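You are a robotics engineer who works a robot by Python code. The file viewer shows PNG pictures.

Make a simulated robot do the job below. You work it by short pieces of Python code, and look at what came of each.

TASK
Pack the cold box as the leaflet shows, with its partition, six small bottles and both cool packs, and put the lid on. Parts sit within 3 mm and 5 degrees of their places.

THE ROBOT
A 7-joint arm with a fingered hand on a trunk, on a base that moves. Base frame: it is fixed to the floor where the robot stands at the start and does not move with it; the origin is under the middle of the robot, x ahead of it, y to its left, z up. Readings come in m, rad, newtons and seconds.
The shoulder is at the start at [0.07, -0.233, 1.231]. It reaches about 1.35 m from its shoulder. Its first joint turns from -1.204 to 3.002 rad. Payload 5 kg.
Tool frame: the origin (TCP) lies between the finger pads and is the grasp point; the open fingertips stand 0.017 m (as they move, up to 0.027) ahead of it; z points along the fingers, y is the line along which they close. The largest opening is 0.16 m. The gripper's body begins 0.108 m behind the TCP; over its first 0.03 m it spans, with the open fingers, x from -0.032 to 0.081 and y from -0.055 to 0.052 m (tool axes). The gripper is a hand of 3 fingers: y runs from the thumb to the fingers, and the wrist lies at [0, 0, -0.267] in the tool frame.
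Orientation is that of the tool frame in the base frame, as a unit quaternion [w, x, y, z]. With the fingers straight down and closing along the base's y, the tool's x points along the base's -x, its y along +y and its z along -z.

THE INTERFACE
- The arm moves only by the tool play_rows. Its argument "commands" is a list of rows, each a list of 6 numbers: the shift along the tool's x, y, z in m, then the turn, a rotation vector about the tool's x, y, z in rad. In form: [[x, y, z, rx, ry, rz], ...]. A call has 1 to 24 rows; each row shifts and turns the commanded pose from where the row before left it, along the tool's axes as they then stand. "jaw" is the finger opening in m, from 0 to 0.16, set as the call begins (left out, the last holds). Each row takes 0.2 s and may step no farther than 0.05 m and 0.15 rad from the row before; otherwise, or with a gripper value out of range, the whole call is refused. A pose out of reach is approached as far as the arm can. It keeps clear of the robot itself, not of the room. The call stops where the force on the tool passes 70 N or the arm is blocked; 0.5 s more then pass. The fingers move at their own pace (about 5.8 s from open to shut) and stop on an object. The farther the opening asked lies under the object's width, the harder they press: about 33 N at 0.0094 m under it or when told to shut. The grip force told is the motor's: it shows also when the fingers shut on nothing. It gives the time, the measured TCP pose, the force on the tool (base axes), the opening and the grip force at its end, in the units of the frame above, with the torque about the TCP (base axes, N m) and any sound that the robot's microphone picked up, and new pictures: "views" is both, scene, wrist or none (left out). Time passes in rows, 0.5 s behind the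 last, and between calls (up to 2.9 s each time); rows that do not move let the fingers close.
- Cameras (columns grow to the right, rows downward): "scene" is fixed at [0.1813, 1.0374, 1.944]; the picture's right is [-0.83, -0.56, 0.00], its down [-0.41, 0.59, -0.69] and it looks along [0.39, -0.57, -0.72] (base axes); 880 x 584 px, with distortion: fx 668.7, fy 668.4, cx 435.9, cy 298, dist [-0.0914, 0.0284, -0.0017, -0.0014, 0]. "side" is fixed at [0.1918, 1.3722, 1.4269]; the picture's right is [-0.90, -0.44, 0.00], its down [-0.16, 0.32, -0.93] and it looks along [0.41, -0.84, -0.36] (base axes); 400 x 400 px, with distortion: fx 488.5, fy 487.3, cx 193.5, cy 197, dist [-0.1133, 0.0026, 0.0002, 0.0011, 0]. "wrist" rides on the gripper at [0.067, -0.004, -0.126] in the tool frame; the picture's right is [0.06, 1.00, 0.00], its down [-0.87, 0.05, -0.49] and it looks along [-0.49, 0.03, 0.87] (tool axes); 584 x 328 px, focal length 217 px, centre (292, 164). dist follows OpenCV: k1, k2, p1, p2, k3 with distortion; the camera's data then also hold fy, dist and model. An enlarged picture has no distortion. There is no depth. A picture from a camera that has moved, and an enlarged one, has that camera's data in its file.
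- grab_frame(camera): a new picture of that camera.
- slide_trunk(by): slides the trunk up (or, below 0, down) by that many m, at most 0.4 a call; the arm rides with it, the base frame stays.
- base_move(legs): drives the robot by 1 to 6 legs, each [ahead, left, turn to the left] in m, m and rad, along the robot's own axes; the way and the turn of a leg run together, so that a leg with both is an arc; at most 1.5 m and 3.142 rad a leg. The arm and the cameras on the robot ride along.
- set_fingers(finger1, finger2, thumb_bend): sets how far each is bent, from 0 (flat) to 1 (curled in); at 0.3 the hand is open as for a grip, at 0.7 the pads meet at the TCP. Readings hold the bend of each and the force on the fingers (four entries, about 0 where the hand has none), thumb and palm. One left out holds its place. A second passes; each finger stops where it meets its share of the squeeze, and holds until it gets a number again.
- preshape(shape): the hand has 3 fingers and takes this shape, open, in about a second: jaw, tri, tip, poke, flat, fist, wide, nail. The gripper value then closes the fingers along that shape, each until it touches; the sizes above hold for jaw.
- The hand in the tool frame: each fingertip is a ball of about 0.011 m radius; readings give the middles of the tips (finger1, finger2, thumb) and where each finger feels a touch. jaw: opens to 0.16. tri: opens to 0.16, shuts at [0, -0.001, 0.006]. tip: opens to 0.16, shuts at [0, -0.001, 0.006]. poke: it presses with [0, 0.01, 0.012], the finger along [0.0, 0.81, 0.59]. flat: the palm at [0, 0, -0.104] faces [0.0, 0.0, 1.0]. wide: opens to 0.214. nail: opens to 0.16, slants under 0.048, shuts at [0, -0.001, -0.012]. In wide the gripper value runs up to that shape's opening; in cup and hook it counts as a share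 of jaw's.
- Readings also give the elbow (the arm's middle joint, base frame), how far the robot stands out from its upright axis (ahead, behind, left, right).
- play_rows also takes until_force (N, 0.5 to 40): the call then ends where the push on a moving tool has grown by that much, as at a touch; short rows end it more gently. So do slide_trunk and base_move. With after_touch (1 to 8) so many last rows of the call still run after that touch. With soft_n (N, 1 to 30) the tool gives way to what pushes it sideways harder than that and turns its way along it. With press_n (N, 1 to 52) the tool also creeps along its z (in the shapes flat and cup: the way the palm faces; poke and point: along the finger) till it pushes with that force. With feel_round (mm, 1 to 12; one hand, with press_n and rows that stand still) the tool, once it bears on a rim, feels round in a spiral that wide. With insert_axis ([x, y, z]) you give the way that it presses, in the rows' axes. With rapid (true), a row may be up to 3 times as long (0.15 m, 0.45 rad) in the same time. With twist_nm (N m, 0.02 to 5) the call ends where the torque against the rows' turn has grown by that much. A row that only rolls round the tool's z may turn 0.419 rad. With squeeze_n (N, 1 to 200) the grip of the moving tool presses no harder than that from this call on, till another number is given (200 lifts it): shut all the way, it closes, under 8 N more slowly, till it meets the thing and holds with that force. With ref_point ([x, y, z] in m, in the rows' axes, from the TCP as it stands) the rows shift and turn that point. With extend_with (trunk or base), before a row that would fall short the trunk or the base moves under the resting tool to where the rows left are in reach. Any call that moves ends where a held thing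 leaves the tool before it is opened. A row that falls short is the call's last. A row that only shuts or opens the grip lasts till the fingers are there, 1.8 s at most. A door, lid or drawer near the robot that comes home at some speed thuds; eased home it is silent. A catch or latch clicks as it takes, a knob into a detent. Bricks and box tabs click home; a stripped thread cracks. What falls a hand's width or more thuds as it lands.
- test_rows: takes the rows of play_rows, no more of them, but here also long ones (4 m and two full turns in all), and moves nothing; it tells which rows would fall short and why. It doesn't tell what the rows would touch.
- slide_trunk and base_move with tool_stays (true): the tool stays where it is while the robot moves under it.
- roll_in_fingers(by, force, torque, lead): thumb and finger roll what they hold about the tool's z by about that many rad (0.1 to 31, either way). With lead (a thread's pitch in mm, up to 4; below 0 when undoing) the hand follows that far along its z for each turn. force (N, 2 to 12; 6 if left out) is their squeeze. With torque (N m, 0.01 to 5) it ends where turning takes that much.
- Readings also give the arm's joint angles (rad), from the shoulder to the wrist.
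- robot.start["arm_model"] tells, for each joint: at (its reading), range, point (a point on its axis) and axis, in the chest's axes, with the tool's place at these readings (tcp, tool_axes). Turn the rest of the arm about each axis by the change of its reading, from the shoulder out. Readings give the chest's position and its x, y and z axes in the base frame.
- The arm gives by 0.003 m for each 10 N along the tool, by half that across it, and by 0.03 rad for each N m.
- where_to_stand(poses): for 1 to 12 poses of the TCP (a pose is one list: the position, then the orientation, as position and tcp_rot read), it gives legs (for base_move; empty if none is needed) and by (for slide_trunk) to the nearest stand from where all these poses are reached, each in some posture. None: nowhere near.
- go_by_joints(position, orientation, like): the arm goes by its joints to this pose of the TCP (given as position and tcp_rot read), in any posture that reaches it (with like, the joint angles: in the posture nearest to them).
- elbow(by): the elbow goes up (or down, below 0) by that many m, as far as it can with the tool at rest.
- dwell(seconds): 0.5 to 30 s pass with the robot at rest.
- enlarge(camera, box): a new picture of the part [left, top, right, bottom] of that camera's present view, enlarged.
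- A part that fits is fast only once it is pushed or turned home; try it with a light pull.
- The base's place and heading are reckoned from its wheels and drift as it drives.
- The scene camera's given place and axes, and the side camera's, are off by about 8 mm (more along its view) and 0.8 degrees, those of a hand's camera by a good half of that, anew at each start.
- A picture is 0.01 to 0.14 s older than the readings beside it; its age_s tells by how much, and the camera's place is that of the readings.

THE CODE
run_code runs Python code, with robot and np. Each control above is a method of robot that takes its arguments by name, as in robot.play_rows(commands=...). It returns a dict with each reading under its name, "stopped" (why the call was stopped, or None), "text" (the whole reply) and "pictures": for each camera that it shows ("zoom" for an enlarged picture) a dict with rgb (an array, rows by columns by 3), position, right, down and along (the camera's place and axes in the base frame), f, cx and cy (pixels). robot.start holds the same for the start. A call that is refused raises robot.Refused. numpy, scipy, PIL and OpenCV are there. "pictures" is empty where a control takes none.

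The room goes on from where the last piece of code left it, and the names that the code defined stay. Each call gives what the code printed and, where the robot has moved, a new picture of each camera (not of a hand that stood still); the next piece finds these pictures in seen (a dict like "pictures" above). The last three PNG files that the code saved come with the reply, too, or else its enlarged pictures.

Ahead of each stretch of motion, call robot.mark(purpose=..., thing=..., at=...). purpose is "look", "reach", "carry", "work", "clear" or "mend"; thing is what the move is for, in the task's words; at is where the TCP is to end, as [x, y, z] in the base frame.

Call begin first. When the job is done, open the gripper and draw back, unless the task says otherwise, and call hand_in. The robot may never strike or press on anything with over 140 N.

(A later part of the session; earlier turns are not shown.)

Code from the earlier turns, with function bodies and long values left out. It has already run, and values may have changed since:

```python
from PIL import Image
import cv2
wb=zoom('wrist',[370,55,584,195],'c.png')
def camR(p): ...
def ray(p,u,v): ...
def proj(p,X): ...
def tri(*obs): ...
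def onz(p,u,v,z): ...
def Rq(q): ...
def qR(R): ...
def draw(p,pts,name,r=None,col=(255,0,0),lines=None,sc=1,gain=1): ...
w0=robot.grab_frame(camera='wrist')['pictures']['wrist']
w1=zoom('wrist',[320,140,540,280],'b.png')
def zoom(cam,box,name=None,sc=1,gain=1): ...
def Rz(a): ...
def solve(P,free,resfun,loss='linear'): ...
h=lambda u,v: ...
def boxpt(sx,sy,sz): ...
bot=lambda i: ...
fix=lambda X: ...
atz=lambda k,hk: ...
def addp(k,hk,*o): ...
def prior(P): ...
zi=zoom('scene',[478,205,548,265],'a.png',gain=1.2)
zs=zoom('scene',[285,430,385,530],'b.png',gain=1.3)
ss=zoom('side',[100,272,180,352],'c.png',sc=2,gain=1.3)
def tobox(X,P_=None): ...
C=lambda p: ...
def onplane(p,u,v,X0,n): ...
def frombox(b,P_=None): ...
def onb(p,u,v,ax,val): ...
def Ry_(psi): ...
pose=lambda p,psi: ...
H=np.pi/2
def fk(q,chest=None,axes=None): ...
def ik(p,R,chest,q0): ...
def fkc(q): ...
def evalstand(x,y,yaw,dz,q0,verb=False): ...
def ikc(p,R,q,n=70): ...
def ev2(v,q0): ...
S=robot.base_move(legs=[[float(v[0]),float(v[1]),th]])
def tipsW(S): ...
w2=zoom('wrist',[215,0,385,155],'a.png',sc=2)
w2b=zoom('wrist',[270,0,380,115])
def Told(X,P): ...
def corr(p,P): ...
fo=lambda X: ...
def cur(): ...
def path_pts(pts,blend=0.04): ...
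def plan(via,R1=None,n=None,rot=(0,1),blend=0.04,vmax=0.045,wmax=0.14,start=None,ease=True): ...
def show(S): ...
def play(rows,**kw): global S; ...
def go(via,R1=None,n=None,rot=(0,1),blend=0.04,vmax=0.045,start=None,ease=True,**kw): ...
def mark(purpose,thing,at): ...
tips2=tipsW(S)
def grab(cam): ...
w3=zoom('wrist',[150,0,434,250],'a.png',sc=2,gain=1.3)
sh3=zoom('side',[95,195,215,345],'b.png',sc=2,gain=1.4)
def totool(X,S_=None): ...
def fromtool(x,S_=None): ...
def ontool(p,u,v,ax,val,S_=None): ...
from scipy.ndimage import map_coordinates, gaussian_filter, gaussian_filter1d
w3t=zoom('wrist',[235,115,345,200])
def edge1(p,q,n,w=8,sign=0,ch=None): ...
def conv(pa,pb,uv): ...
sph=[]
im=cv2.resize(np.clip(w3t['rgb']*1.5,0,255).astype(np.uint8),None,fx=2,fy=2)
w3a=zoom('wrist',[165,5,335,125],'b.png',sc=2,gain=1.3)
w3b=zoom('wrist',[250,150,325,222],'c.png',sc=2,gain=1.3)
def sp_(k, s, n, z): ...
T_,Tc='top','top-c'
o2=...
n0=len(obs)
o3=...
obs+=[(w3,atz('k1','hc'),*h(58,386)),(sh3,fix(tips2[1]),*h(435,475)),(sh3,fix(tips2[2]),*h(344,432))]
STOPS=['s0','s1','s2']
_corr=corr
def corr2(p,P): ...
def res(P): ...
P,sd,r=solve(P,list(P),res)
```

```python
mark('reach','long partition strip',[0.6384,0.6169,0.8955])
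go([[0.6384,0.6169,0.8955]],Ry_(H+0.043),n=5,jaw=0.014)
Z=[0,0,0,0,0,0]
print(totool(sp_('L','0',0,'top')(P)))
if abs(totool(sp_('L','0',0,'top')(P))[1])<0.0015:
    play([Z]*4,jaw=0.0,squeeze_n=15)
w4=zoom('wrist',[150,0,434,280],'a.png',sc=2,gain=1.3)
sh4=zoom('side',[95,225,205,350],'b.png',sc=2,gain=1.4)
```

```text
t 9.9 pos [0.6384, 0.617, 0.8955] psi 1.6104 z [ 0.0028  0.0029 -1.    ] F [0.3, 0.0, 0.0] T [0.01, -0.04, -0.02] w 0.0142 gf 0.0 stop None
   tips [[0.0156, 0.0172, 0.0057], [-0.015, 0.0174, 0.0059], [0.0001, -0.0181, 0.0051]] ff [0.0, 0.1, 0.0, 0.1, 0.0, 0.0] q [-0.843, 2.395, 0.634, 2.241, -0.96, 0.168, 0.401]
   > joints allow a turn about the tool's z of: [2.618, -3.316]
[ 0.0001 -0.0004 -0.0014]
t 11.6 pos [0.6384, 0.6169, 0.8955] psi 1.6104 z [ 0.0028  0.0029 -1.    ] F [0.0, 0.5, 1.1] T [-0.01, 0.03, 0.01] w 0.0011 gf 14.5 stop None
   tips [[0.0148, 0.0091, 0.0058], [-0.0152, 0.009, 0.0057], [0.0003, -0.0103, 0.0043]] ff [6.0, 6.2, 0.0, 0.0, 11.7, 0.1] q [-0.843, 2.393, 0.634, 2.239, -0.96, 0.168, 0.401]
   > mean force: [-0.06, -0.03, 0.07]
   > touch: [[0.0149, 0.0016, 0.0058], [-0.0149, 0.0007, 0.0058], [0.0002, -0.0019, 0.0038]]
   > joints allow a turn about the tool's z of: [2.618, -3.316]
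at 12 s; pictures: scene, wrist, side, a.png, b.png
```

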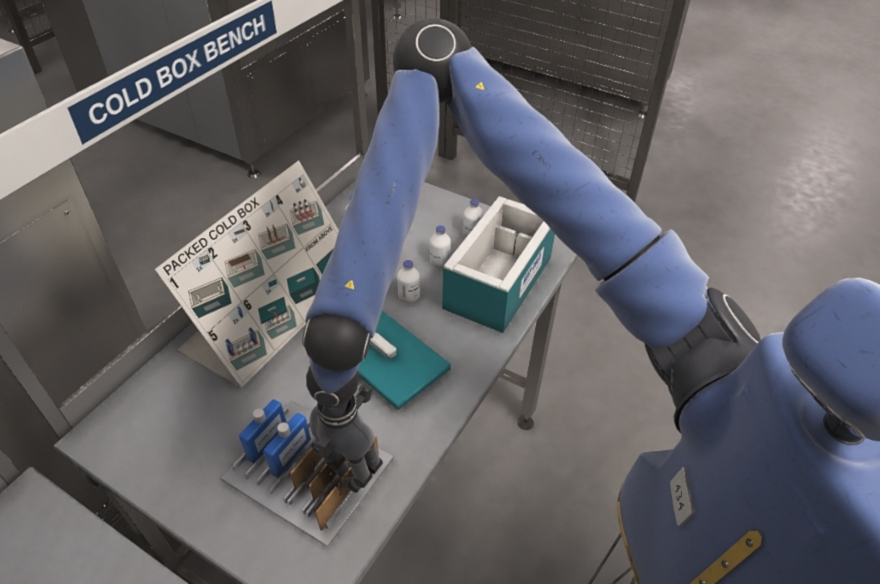

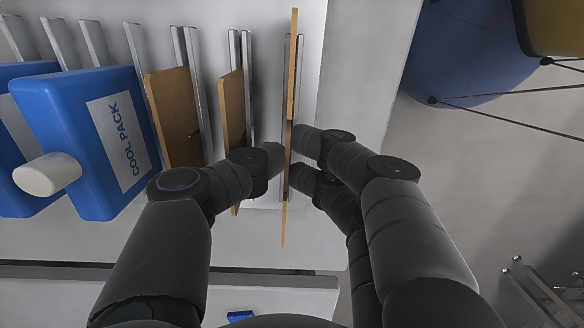

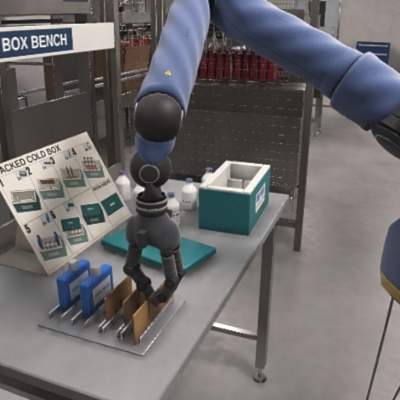

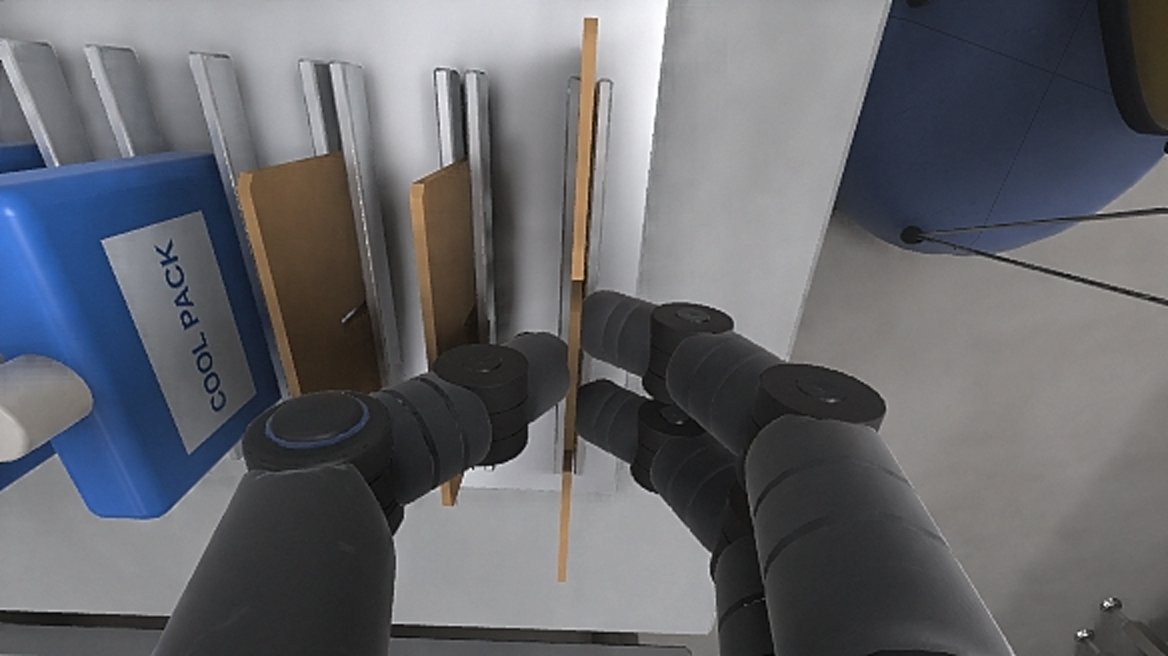

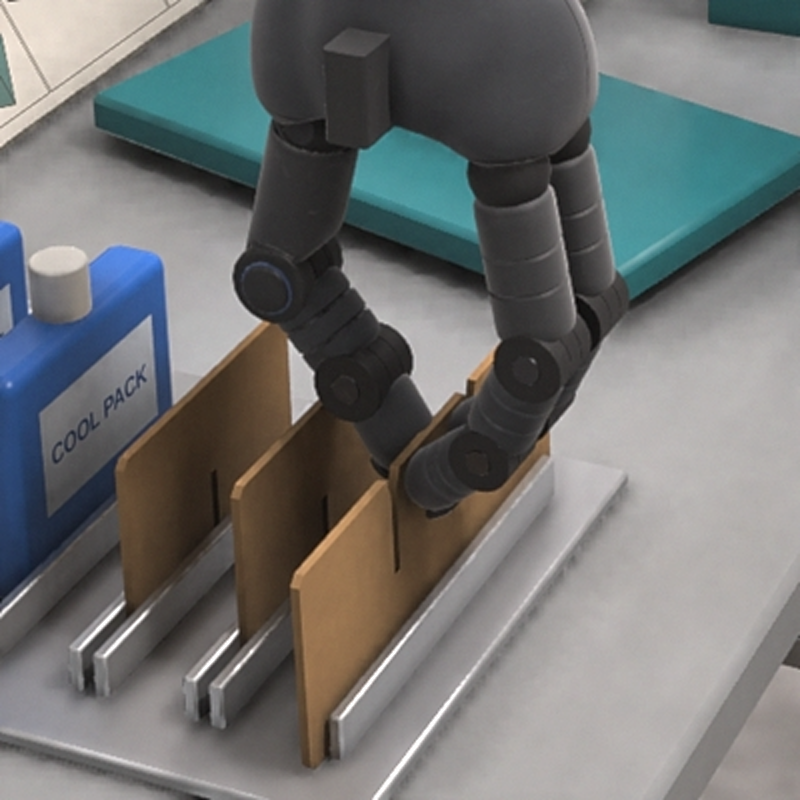

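```python
print(camR(w3),camR(w4),w3['position'],w4['position'])
S3=S
for nm,uv,x in [('f tip',(435,480),-0.0144),('f dip',(476,461),-0.027),('f pip',(523,372),-0.029),('t ip',(343,389),-0.013),('t mp',(264,287),-0.015)]:
    print(nm,ontool(sh4,*h(*uv),0,x))
p0,_=cur();tgt=frombox([0,0,0]);tgt[2]=0.995
mark('carry','long partition strip',[tgt[0],tgt[1],0.935])
go([p0+[0,0,0.17],tgt+[0,0,0.07],tgt],Ry_(H+P['box'][2]),rot=(0.25,0.8),blend=[0.12,0.05],n=24,vmax=0.048)
S4=S
w5=zoom('wrist',[150,0,434,280],'a.png',sc=2,gain=1.1)
z5=zoom('scene',[440,170,565,320],'b.png',gain=1.2)
s5=zoom('side',[190,115,280,205],'c.png',sc=2,gain=1.2)
```

```text
[[-0.9947 -0.1027 -0.0026]
 [-0.0904  0.8638  0.4955]
 [-0.0486  0.4932 -0.8686]] [[-0.9948 -0.1021 -0.0014]
 [-0.0894  0.864   0.4955]
 [-0.0494  0.493  -0.8686]] [0.644  0.55   1.0617] [0.6454 0.5488 1.0217]
f tip [-0.0144  0.0082  0.006 ]
f dip [-0.027   0.0292 -0.0133]
f pip [-0.029   0.0468 -0.0499]
t ip [-0.013  -0.0245 -0.0189]
t mp [-0.015  -0.0504 -0.0513]
t 17.7 pos [0.6928, -0.012, 0.997] psi 1.6543 z [ 0.0002 -0.0057 -1.    ] F [0.6, 0.1, 0.2] T [0.04, -0.03, 0.02] w 0.001 gf 15.1 stop None
   tips [[0.0148, 0.0091, 0.0058], [-0.0152, 0.009, 0.0057], [0.0003, -0.0103, 0.0043]] ff [6.0, 6.3, 0.0, 0.0, 12.3, 0.1] q [0.735, 2.318, -1.07, 2.101, -1.143, 0.354, -0.935]
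   > touch: [[0.0158, 0.0009, 0.0051], [-0.015, 0.0013, 0.0052], [0.0003, -0.0018, 0.0034]]
   > joints allow a turn about the tool's z of: [4.014, -2.094]
at 18 s; pictures: scene, wrist, side, a.png, b.png, c.png
```

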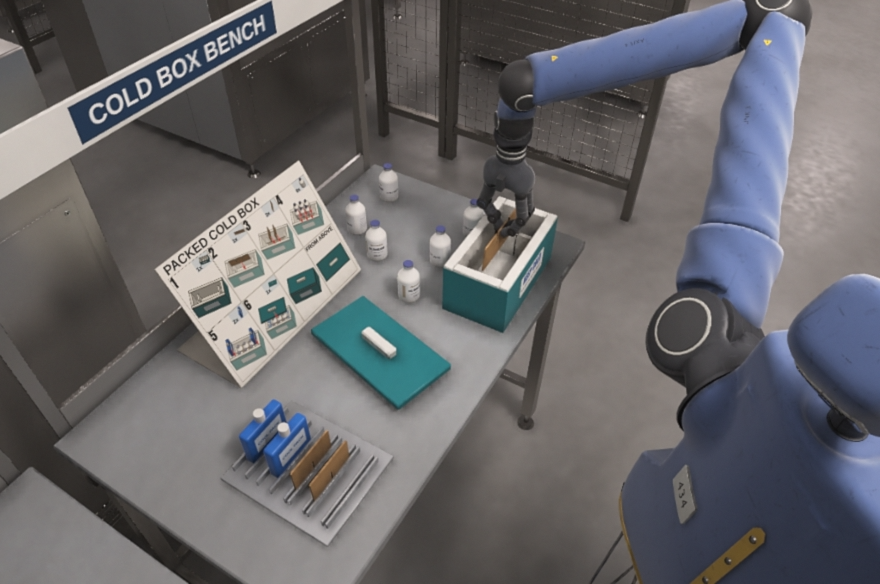

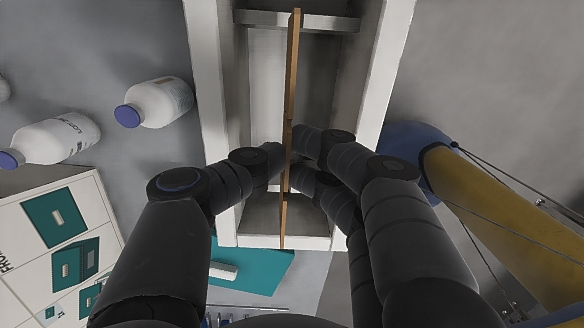

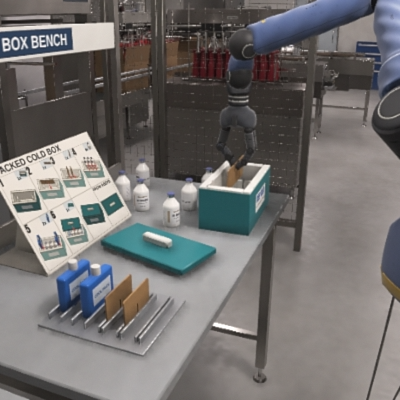

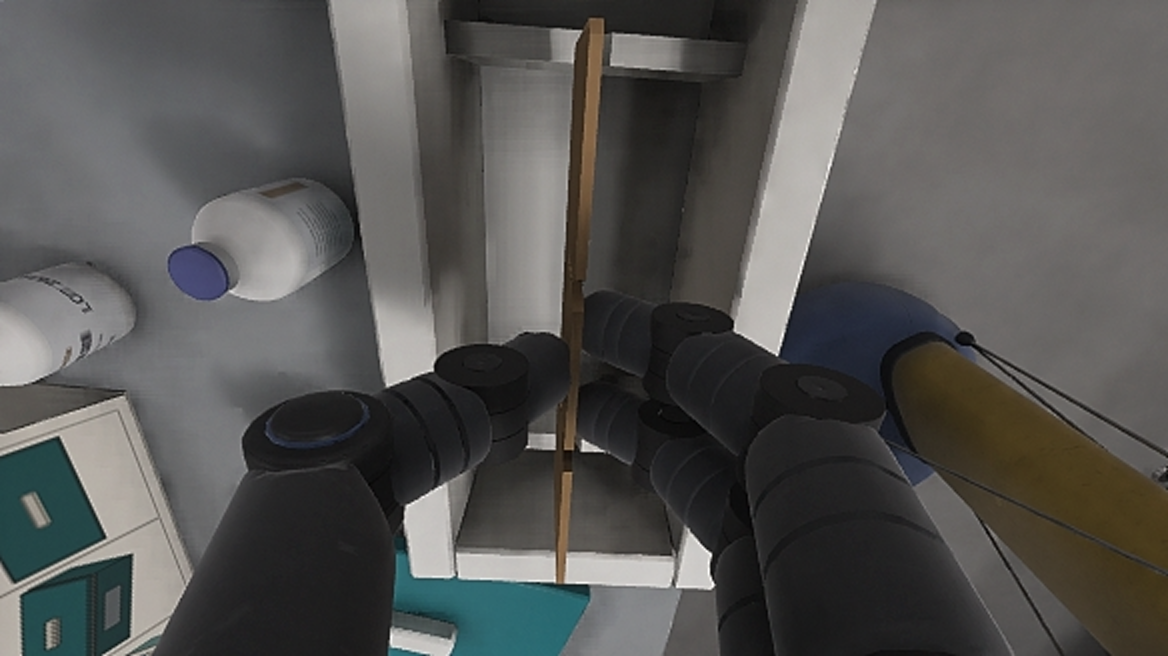

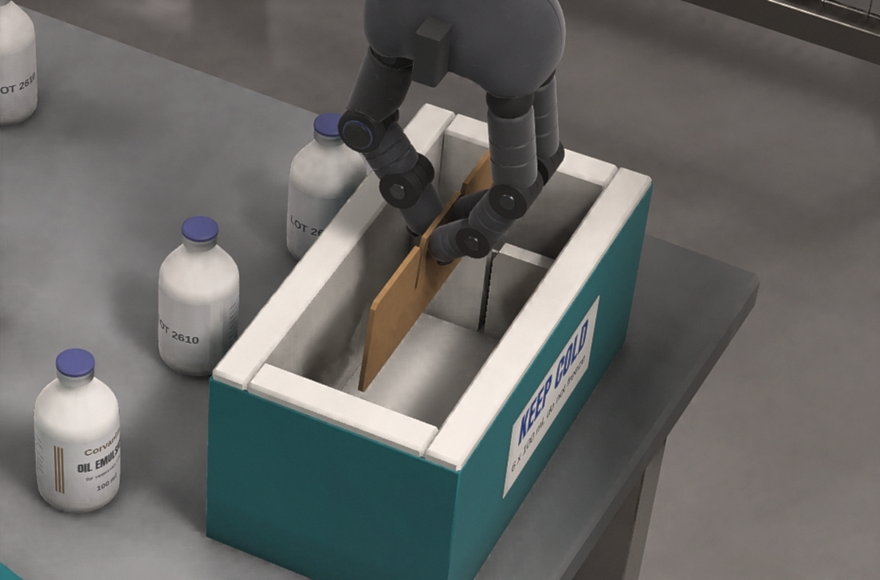

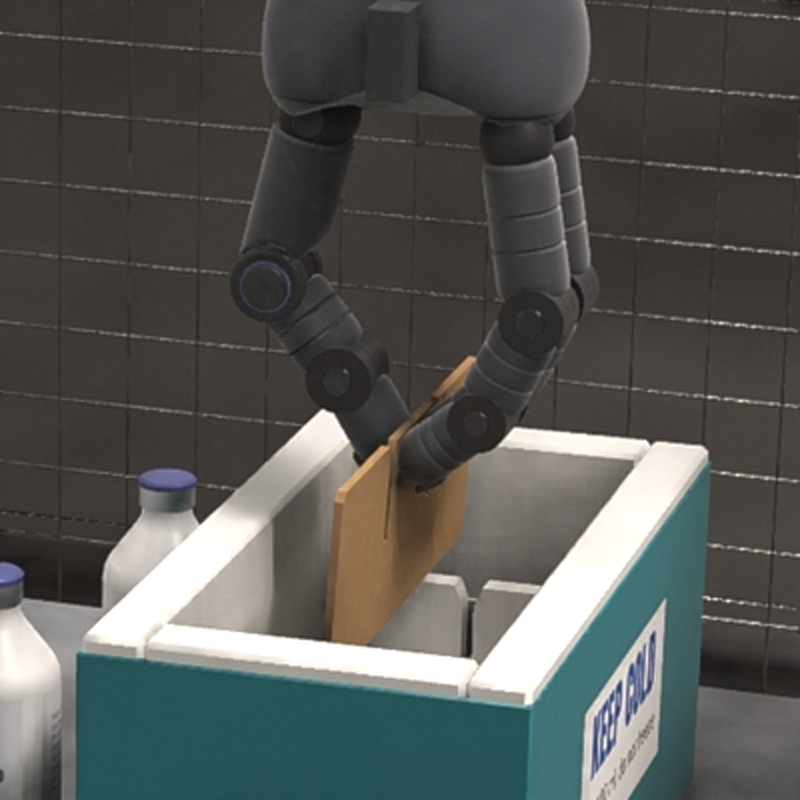

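```python
w5a=zoom('wrist',[225,0,370,80],'a.png',sc=2,gain=1.4)
w5b=zoom('wrist',[215,185,355,262],'b.png',sc=2,gain=1.2)
z5a=zoom('scene',[470,205,535,272],'c.png',gain=1.3)
```

```text
at 18 s; pictures: a.png, b.png, c.png
```

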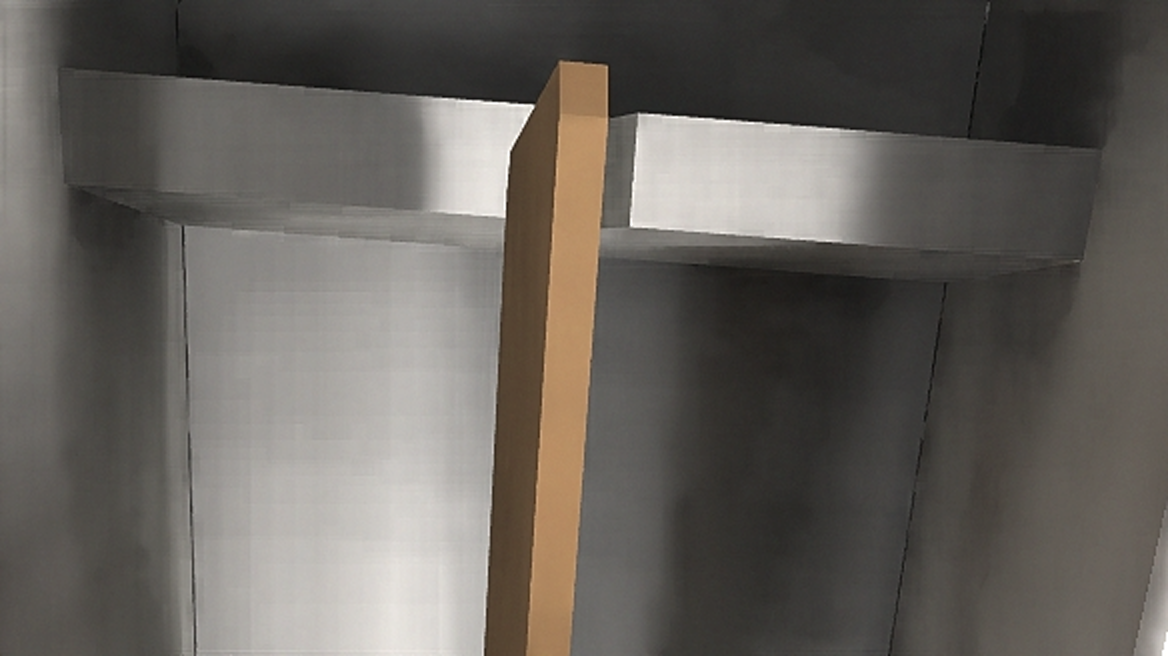

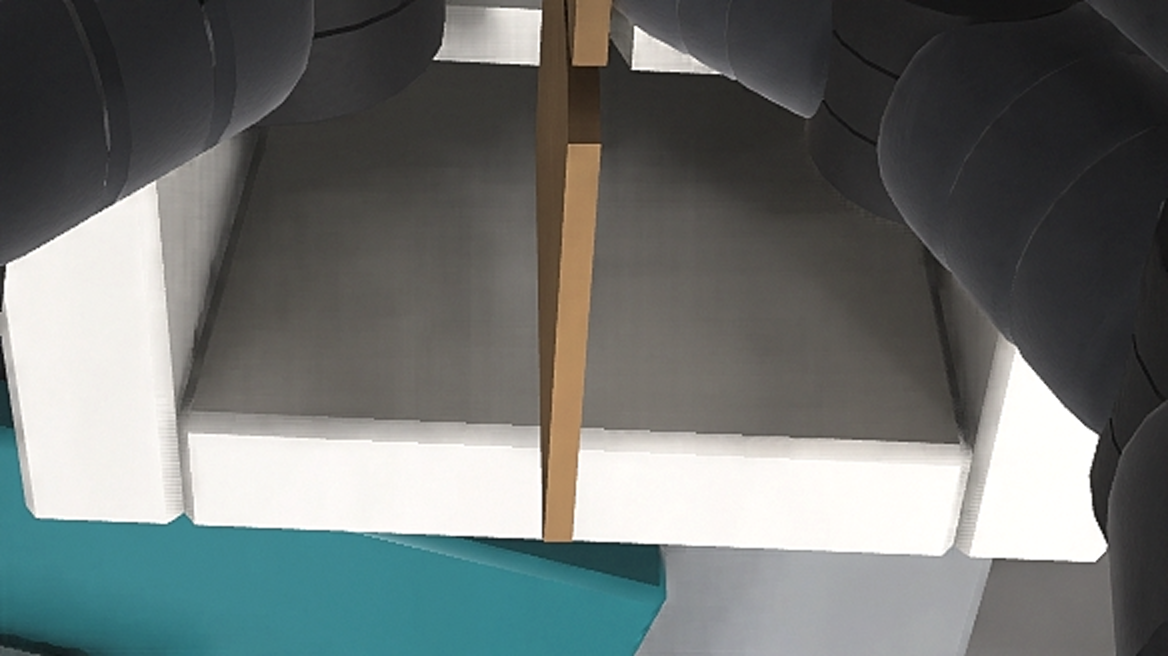

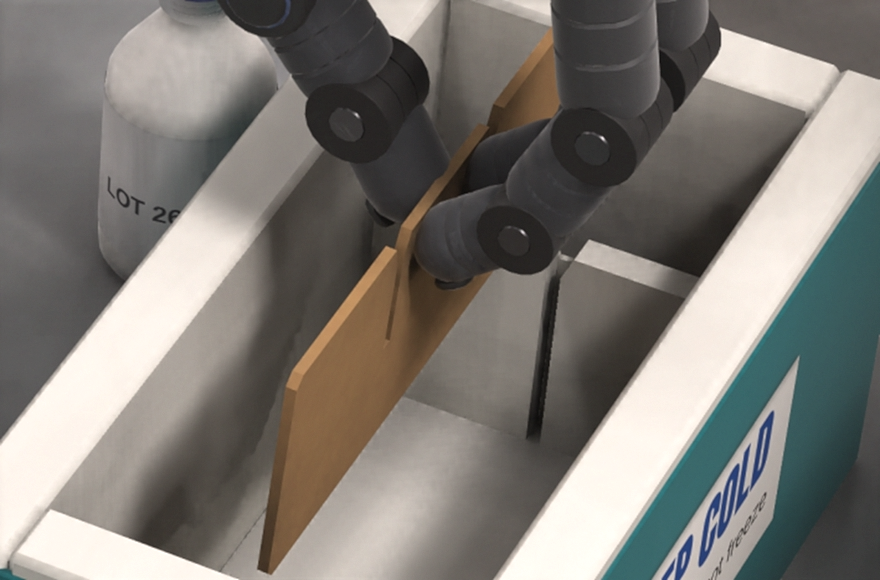

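```python
def bp(expr):
    c=compile(expr,'','eval')
    def f(P):
        wx,r0,r1,rh,mo,fl,ex,ey,rim=P['bi'];return frombox(eval(c),P)
    return f
P['bi']=np.array([.054,.083,.093,.09,.0057,.022,.052,.123,.135])
n1=len(obs)
for p in (w5,w5a,w5b): p['stop']='s4'
w5a['sig']=2;w5b['sig']=2;zi['sig']=2;z5a['sig']=2
P['s4']=np.zeros(6);STOPS.append('s4')
for p,e,u,v in [(w5a,'wx,-r1,rh',60,68),(w5a,'wx,-r0,rh',65,183),(w5a,'-wx,-r1,rh',1103,149),(w5a,'-wx,-r0,rh',1083,260),(w5a,'-mo,-r1,rh',638,113),(w5a,'-mo,-r0,rh',631,226),(w5a,'wx,-r0,fl',183,225),(w5a,'-wx,-r0,fl',946,283),
 (w5b,'-mo,r1,rh',632,70),(w5b,'-mo,r0,rh',634,27),(w5b,'ex,ey,rim',188,432),(w5b,'-ex,ey,rim',961,465),
 (s5,'mo,-r1,rh',461,576),(s5,'-mo,-r1,rh',488,580),(s5,'mo,-r0,rh',455,586),(s5,'-mo,-r0,rh',483,590),(s5,'ex,ey,rim',167,624),(s5,'-ex,ey,rim',476,660),(s5,'-ex,-ey,rim',637,453),
 (wb,'-mo,r0,rh',858,273),(wb,'-mo,r1,rh',880,273),(wb,'mo,r0,rh',843,298),(wb,'mo,r1,rh',867,297),(wb,'wx,r0,rh',797,402),(wb,'wx,r0,fl',679,349),(wb,'-mo,-r0,rh',462,289),(wb,'mo,-r0,rh',456,314)]:
    obs.append((p,bp(e),*h(u,v)))
for p,e,u,v in [(zi,'wx,-r0,rh',269,212),(zi,'wx,-r1,rh',285,193),(zi,'mo,-r0,rh',447,275),(zi,'mo,-r1,rh',463,253),(zi,'-mo,-r0,rh',490,290),(zi,'-mo,-r1,rh',506,268),(zi,'wx,-r0,fl',251,425),(z5a,'ex,ey,rim',52,509),(z5a,'-ex,-ey,rim',806,107)]:
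    obs.append((p,bp(e),u,v))
obs.append((w5,bot(1),*h(196,272)))
def hp_(k,s,n,z,long=True):
    s=compile(s,'','eval');z=compile(z,'','eval')
    def f(P):
        Lh=P['dim'][0 if long else 1];c,m,t,top,sl_=P['dim'][2:];Hs=top-P['hp'][0]
        return P[k][:3]+cv2.Rodrigues(P[k][3:])[0]@np.array([n*t/2,eval(s),eval(z)])
    return f
P['HL']=np.r_[S['position'],0,-0.07,0.08]
for p,s,n,z,u,v in [(w5a,'-Lh',1,'-c',559,61),(w5a,'-Lh',-1,'-c',608,65),(w5a,'-Lh+c',0,'0',583,116),(w5a,'-Lh',1,'c-Hs',511,152),(w5b,'sl_-m',0,'0',589,65),(w5b,'sl_+m',0,'0',585,143),(w5b,'Lh-c',0,'0',559,541),(s5,'Lh',-1,'-c',342,504),(s5,'Lh-c',-1,'0',346,491),(s5,'-Lh+c',-1,'0',476,357),(s5,'-Lh',-1,'c-Hs',464,527)]:
    obs.append((p,hp_('HL',s,n,z),*h(u,v)))
for p,s,n,z,u,v in [(z5a,'Lh',-1,'-c',297,390),(z5a,'Lh-c',-1,'0',304,375),(z5a,'Lh',-1,'c-Hs',269,574),(z5a,'sl_+m',-1,'0',397,250),(z5a,'-sl_+m',-1,'0',490,127),(z5a,'-sl_-m',-1,'0',505,109)]:
    obs.append((p,hp_('HL',s,n,z),u,v))
P,sd,r=solve(P,list(P),res)
for k in ['c_scene','c_side','c_wrist','box','bs','bi','zt','dim','HL','odo']+STOPS: print(k,P[k],sd[k])
print(np.round(r.fun[2*n1:2*len(obs)],1))
for s,z in [('0','0'),('Lh','0'),('-Lh','0'),('Lh','-Hs'),('-Lh','-Hs')]: print(s,z,'box',tobox(hp_('HL',s,0,z)(P)),'tool',totool(hp_('HL',s,0,z)(P)))
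```

```text
c_scene [ 0.0029 -0.0015  0.0124 -0.0079 -0.0039  0.0082] [0.0035 0.0026 0.0026 0.0016 0.002  0.0019]
c_side [ 0.0022 -0.0023  0.013  -0.0092 -0.007  -0.0041] [0.0039 0.0015 0.0029 0.001  0.0022 0.0015]
c_wrist [ 0.002  -0.0006 -0.0085 -0.0038 -0.0031 -0.0003] [0.0004 0.0004 0.0007 0.002  0.0021 0.0018]
box [ 0.6916 -0.0131  0.0852] [0.0008 0.0009 0.0017]
bs [0.1538 0.2835 0.1276] [0.0005 0.0008 0.0006]
bi [0.0542 0.0829 0.0926 0.089  0.0056 0.019  0.0524 0.1212 0.1346] [0.0002 0.0003 0.0004 0.0005 0.0002 0.0008 0.0003 0.0004 0.0006]
zt [0.8219] [0.0007]
dim [0.0892 0.0533 0.0031 0.0044 0.0032 0.0751 0.0279] [0.0002 0.0003 0.0001 0.0001 0.0002 0.0007 0.0001]
HL [ 0.6934 -0.0101  0.9989 -0.0016 -0.0567  0.0814] [0.0007 0.0008 0.0005 0.0033 0.0052 0.0022]
odo [-0.0045 -0.0098 -0.0179] [0.0017 0.0017 0.0023]
s0 [ 0.0002 -0.0002 -0.0003  0.0007  0.     -0.0007] [0.0007 0.0006 0.0007 0.0016 0.0017 0.0018]
s1 [ 0.0001 -0.0003 -0.0002 -0.001  -0.0008 -0.0002] [0.0006 0.0006 0.0007 0.0016 0.0016 0.0018]
s2 [-0.0004 -0.0007 -0.0003 -0.0013  0.0011 -0.0001] [0.0005 0.0006 0.0005 0.0018 0.0018 0.0017]
s4 [ 0.0003 -0.0003  0.0006 -0.0005 -0.001   0.0015] [0.0007 0.0007 0.0005 0.0018 0.0017 0.0016]
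[-0.3  0.4  0.1 -0.2 -0.4  0.4 -0.4 -0.2  0.2  0.4 -0.1 -0.3 -0.2 -0.1  0.2 -0.3  0.1  1.3  0.7 -1.3  0.1 -0.4  0.2 -0.4  0.   0.4  0.8  0.1 -0.2
 -0.5  0.3 -0.8  0.2  0.1 -0.6 -0.2 -0.8  0.8 -0.4 -0.1  0.2 -0.5  0.8  0.2  0.4  0.2 -0.7  0.5 -0.4  0.1 -0.  -0.1 -0.5  0.   0.2  0.9  0.5 -0.5
  0.6  0.3  0.6  0.2 -0.2 -0.1 -0.2 -0.2 -0.6 -0.1 -0.2 -0.3  0.9 -1.  -0.1  0.6 -0.2 -0.2  0.1 -0.   0.1  0.1  0.3  0.1  0.2 -0.  -0.1 -0.  -0.1
  0.1  0.6 -0.4  0.3  0.3  0.5  0.4 -0.2 -0.2 -0.1  0.5 -0.2 -0.2 -0.  -0.6  0.   0.2 -0.2  0.2 -0.6 -0.3]
0 0 box [0.0021 0.0028 0.1769] tool [-0.0019 -0.0007 -0.0019]
Lh 0 box [0.0024 0.0921 0.1766] tool [-0.0911 -0.0009 -0.002 ]
-Lh 0 box [ 0.0017 -0.0864  0.1773] tool [ 0.0873 -0.0005 -0.0017]
Lh -Hs box [0.0063 0.0918 0.1072] tool [-0.0912 -0.0049  0.0673]
-Lh -Hs box [ 0.0056 -0.0867  0.1079] tool [ 0.0872 -0.0045  0.0677]
at 18 s; pictures: none, as the robot has not moved
```

```python
def place_pose(Hobj,S_,pos_w,R_w):
    Ro=cv2.Rodrigues(np.array(Hobj[3:]))[0];dR=R_w@Ro.T
    return np.array(pos_w)+dR@(np.array(S_['position'])-Hobj[:3]),dR@Rq(S_['tcp_rot'])
RB=Rz(P['box'][2])
pa,Ra=place_pose(P['HL'],S4,frombox([0,0,0.162]),RB)
pb,_=place_pose(P['HL'],S4,frombox([0,0,0.1075]),RB)
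mark('carry','long partition strip',pb)
go([pa],Ra,n=4)
print('err',S['position']-pa)
if np.linalg.norm((S['position']-pa)[:2])<0.0012:
    go([pb],n=12,until_force=4)
print('err',S['position']-pb)
w6=zoom('wrist',[150,0,434,280],'a.png',sc=2,gain=1.3)
z6=zoom('scene',[460,190,550,290],'b.png',gain=1.3)
s6=zoom('side',[195,125,275,205],'c.png',sc=2,gain=1.2)
```

```text
t 19.0 pos [0.6896, -0.016, 0.9831] psi 1.6586 z [-0.0536 -0.0052 -0.9986] F [1.5, 0.3, -0.3] T [0.0, -0.01, 0.0] w 0.001 gf 14.9 stop None
   tips [[0.0148, 0.0091, 0.0058], [-0.0152, 0.009, 0.0057], [0.0003, -0.0103, 0.0043]] ff [6.0, 6.3, 0.0, 0.1, 12.3, 0.1] q [0.703, 2.29, -1.077, 2.073, -1.161, 0.377, -0.953]
   > touch: [[0.0146, 0.0011, 0.005], [-0.0149, 0.0008, 0.0048], [-0.0002, -0.0017, 0.0042]]
   > joints allow a turn about the tool's z of: [4.014, -2.094]
err [-0.0013 -0.001   0.001 ]
err [-0.0013 -0.001   0.0555]
at 19 s; pictures: scene, wrist, side, a.png, b.png, c.png
```

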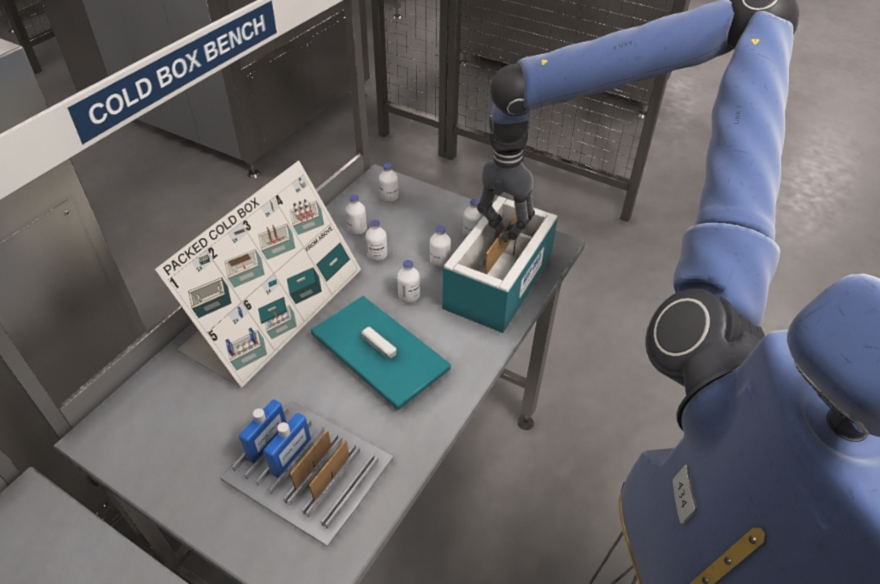

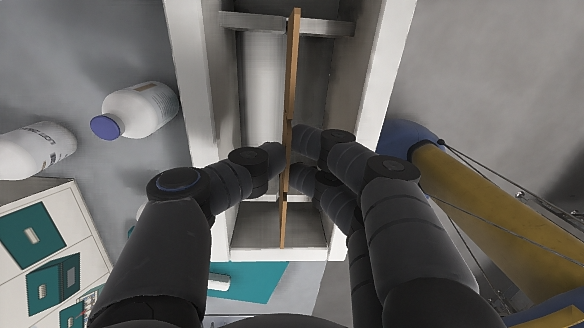

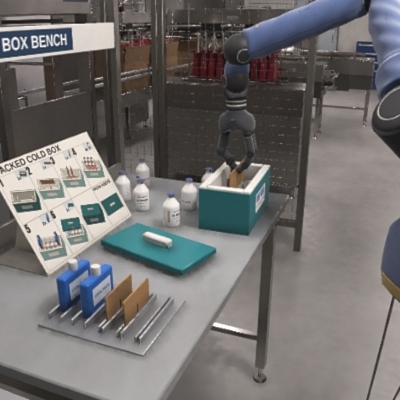

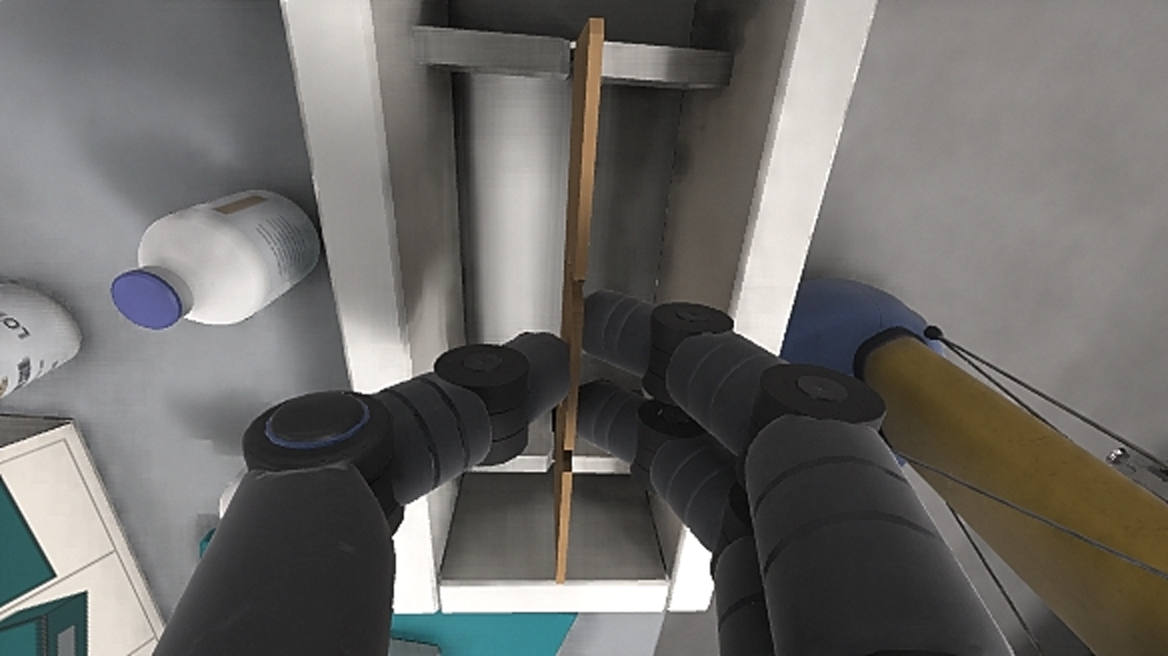

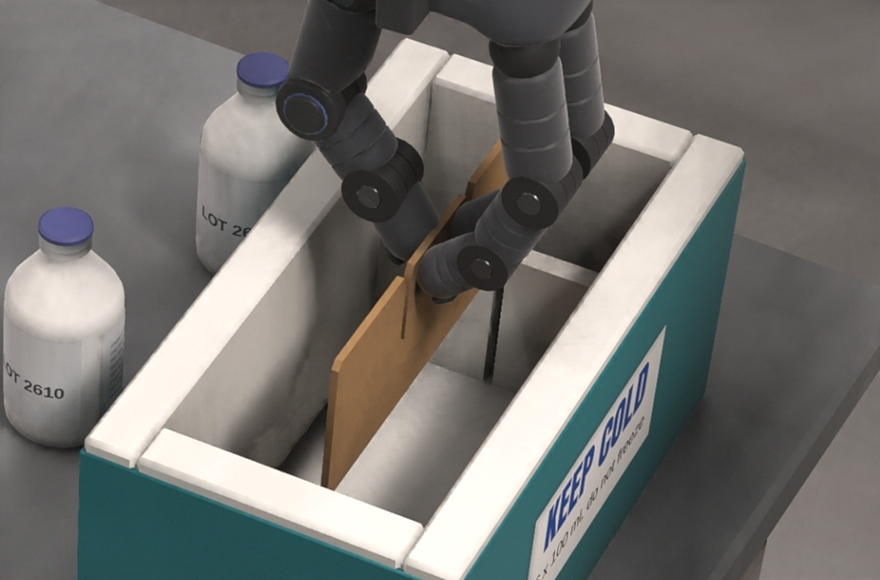

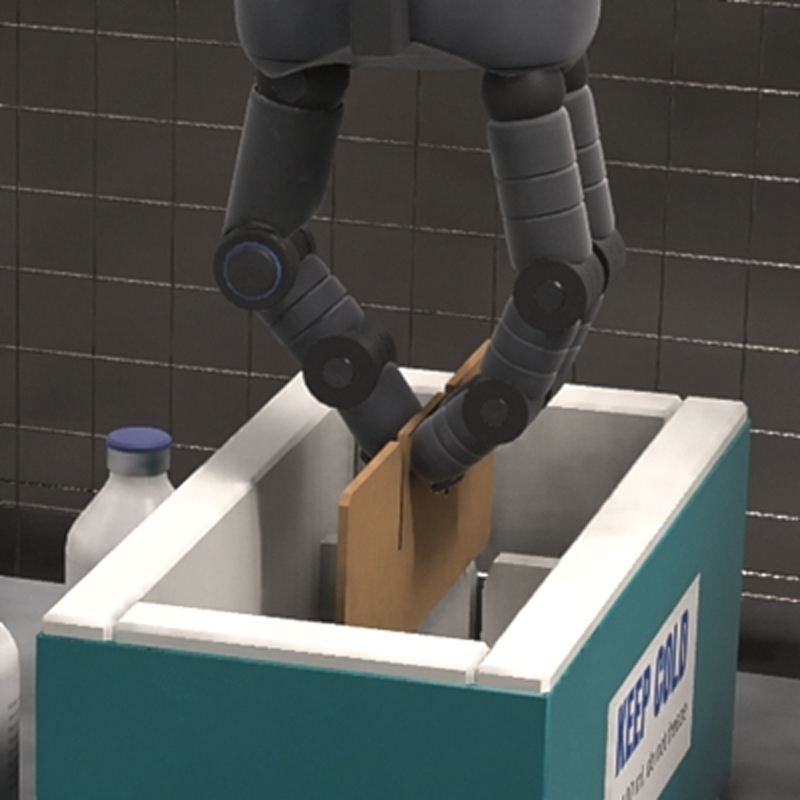

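```python
go([pa-[0,0,0.004],pb],n=12,blend=0.003,until_force=4)
print('err',S['position']-pb)
w6=zoom('wrist',[150,0,434,280],'a.png',sc=2,gain=1.3)
z6=zoom('scene',[460,190,550,290],'b.png',gain=1.3)
s6=zoom('side',[195,125,275,205],'c.png',sc=2,gain=1.2)
```

```text
t 22.1 pos [0.6926, -0.0169, 0.9285] psi 1.6557 z [-0.055  -0.0038 -0.9985] F [-0.8, 1.1, 0.5] T [0.01, 0.0, -0.02] w 0.001 gf 14.3 stop stopped in row 12: the force on the tool changed by as much as was asked; the commanded pose now lies on the row's line, as far along as the tool got
   tips [[0.0148, 0.0091, 0.0058], [-0.0152, 0.009, 0.0057], [0.0003, -0.0103, 0.0043]] ff [6.2, 7.8, 0.0, 0.0, 13.4, 0.0] q [0.707, 2.238, -1.159, 2.07, -1.098, 0.307, -0.941]
   > touch: [[0.0148, 0.0016, 0.0059], [-0.0155, 0.0012, 0.0049], [0.0001, -0.002, 0.0034]]
   > joints allow a turn about the tool's z of: [4.014, -2.094]
   > stopped in row 12: the force on the tool changed by as much as was asked; the commanded pose now lies on the row's line, as far along as the tool got
err [ 0.0017 -0.0019  0.0009]
at 22 s; pictures: scene, wrist, side, a.png, b.png, c.png
```

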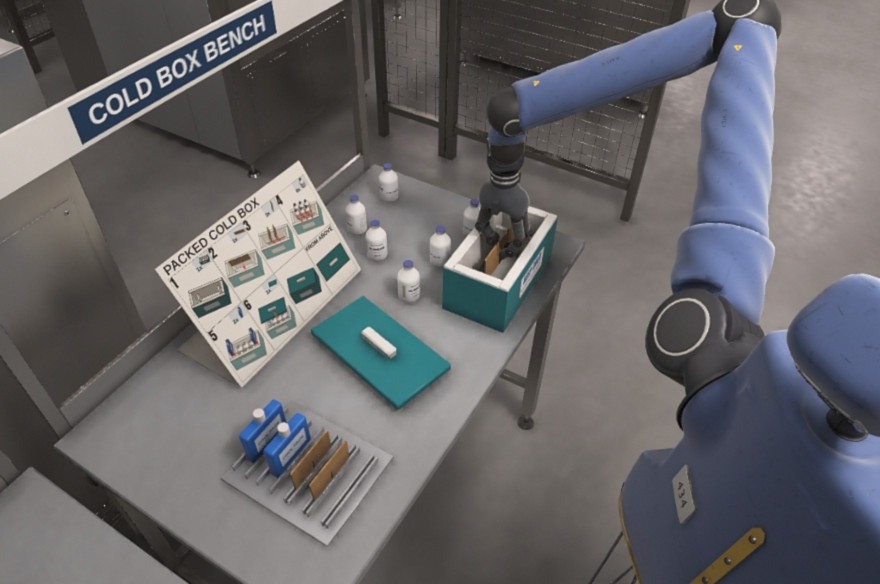

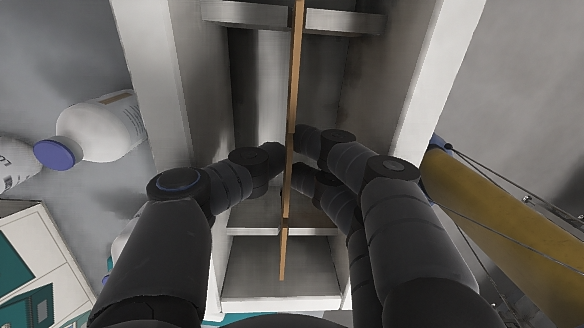

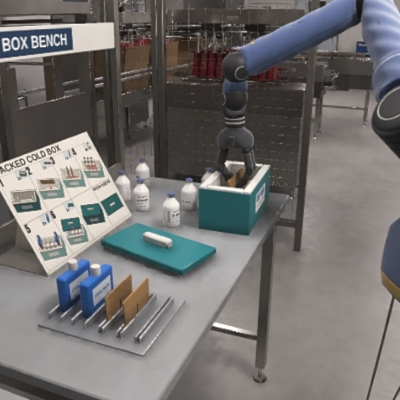

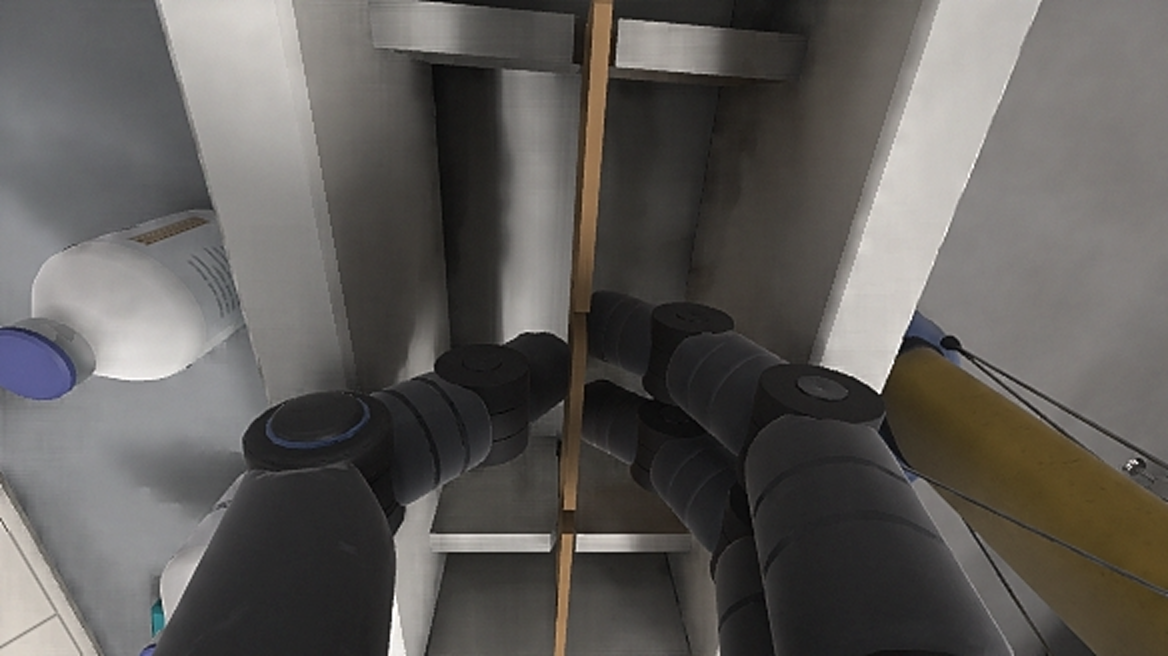

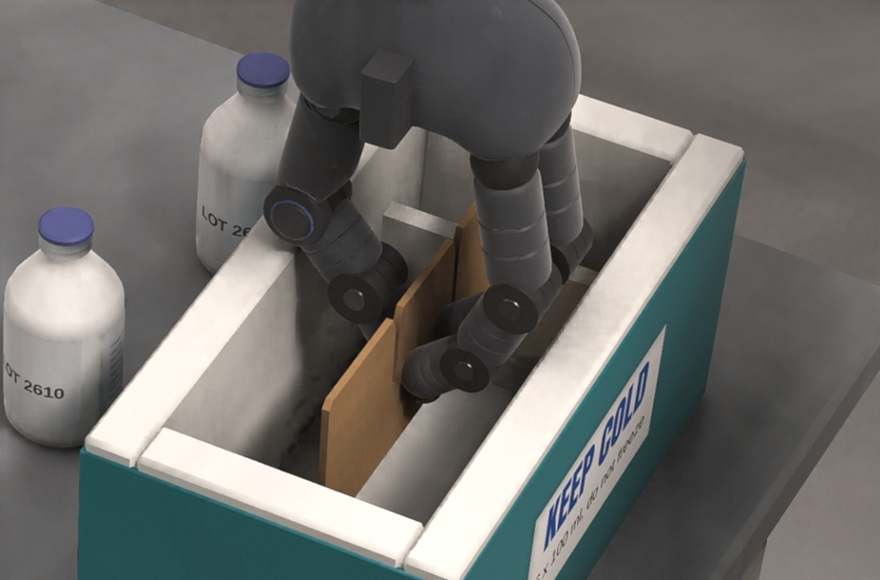

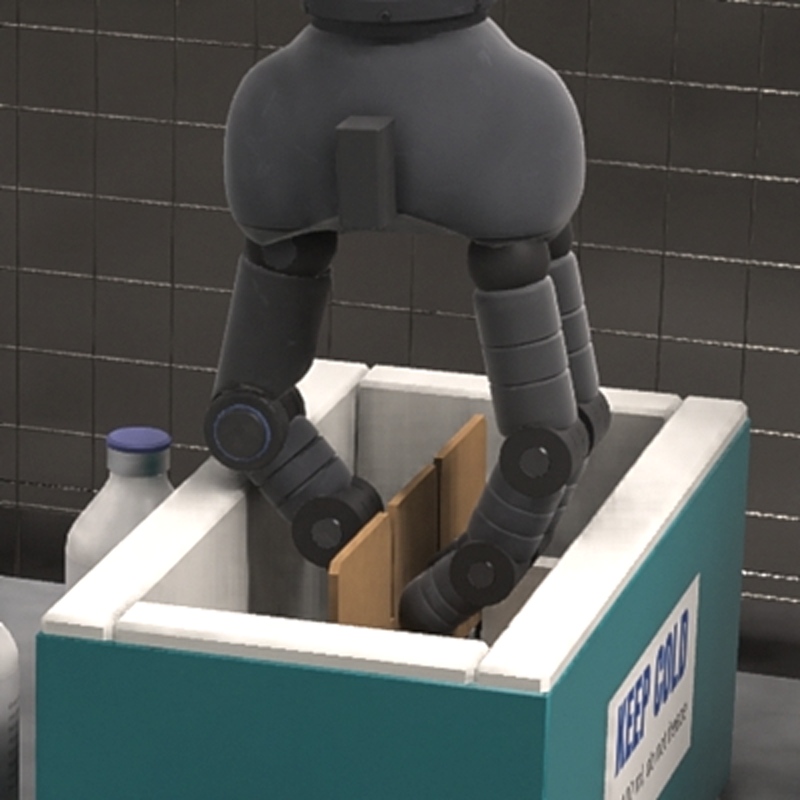

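```python
S6=S
def fitpts(key,ob,init,pri=None):
    Q=dict(P);Q[key]=np.array(init,float);cs={id(o[0]):corr2(o[0],P) for o in ob}
    def rf(Q):
        r=np.concatenate([(proj(cs[id(p)],f(Q))[0]-[u,v])/1.5 for p,f,u,v in ob])
        return r if pri is None else np.r_[r,(Q[key]-init)/np.array(pri)]
    Q,sd,r=solve(Q,[key],rf);P[key]=Q[key];print(key,Q[key],'sd',sd[key],'res',np.round(r.fun*1.5,1))
ob=[(s6,hp_('H2',s,n,z),*h(u,v)) for s,n,z,u,v in [('Lh',-1,'-c',337,571),('Lh-c',-1,'0',341,557),('sl_+m',-1,'0',389,513),('sl_-m',-1,'0',398,502),('-sl_+m',-1,'0',435,466),('-sl_-m',-1,'0',443,456),('-Lh+c',-1,'0',484,415)]]
ob+=[(z6,hp_('H2',s,n,z),u,v) for s,n,z,u,v in [('Lh',-1,'-c',328,409),('Lh-c',-1,'0',332,399),('sl_+m',-1,'0',394,320),('sl_-m',-1,'0',404,307),('-sl_+m',-1,'0',455,240),('-sl_-m',-1,'0',464,228)]]
w6['stop']='s4'
ob+=[(w6,hp_('H2',s,n,z),*h(u,v)) for s,n,z,u,v in [('sl_+m',0,'0',567,534),('sl_-m',0,'0',569,509),('-sl_-m',0,'0',581,312)]]
fitpts('H2',ob,P['HL'])
for s,z in [('0','0'),('Lh','0'),('-Lh','0'),('Lh','-Hs'),('-Lh','-Hs')]: print(s,z,'box',tobox(hp_('H2',s,0,z)(P)),'tool',totool(hp_('H2',s,0,z)(P)))
w6a=zoom('wrist',[260,0,335,50],'a.png',sc=2,gain=1.6)
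w6b=zoom('wrist',[250,190,320,250],'b.png',sc=2,gain=1.6)
print(S['text'])
```

```text
H2 [ 0.6953 -0.0171  0.9602  0.0254  0.0049  0.0814] sd [0.0002 0.0004 0.0004 0.0092 0.2031 0.0038] res [-0.1  1.3 -0.6  2.  -0.4 -0.1 -1.   1.6  0.1 -0.  -0.3  1.4  0.2  0.9  0.5  0.1  0.6 -0.8 -0.3 -1.5 -0.5 -1.3 -1.  -0.3 -0.7 -0.5  1.1  0.9  1.
  0.9  2.3 -0.5]
0 0 box [ 0.0034 -0.0044  0.1383] tool [ 0.0004 -0.0009 -0.0318]
Lh 0 box [0.0037 0.0848 0.1406] tool [-0.0888 -0.0011 -0.0341]
-Lh 0 box [ 0.003  -0.0936  0.136 ] tool [ 0.0896 -0.0007 -0.0296]
Lh -Hs box [0.0035 0.0866 0.0711] tool [-0.0905 -0.0047  0.0353]
-Lh -Hs box [ 0.0028 -0.0918  0.0666] tool [ 0.0879 -0.0043  0.0397]
clock: 22.1
position: [0.6926, -0.0169, 0.9285]
tcp_rot: [0.02, 0.736, -0.676, -0.019]
contact_force: [-0.8, 1.1, 0.5]
torque: [0.01, 0.0, -0.02]
gripper_width: 0.001
grasp_force: 14.3
shape: jaw
bend: [0.71, 0.71, 0.69]
finger forces: [6.2, 7.8, 0.0, 0.0, 13.4, 0.0]
fingertips: [[0.0148, 0.0091, 0.0058], [-0.0152, 0.009, 0.0057], [0.0003, -0.0103, 0.0043]]
touch: [[0.0148, 0.0016, 0.0059], [-0.0155, 0.0012, 0.0049], [0.0001, -0.002, 0.0034]]
joint angles: [0.707, 2.238, -1.159, 2.07, -1.098, 0.307, -0.941]
elbow: [0.3499, -0.1576, 1.4845]
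joints allow a turn about the tool's z of: [4.014, -2.094]
trunk travel left (down, up): [-0.621, 0.319]
robot x, y, heading: [-0.0055, 0.4469, 0.712]
stands out: [0.294, 0.28, 0.28, 0.895]
chest position: [-0.0027, 0.4421, 1.2299]
chest axes: [[0.7563, 0.6542, -0.0003], [-0.6542, 0.7563, 0.0063], [0.0043, -0.0046, 1.0]]
stopped in row 12: the force on the tool changed by as much as was asked; the commanded pose now lies on the row's line, as far along as the tool got
at 22 s; pictures: a.png, b.png
```

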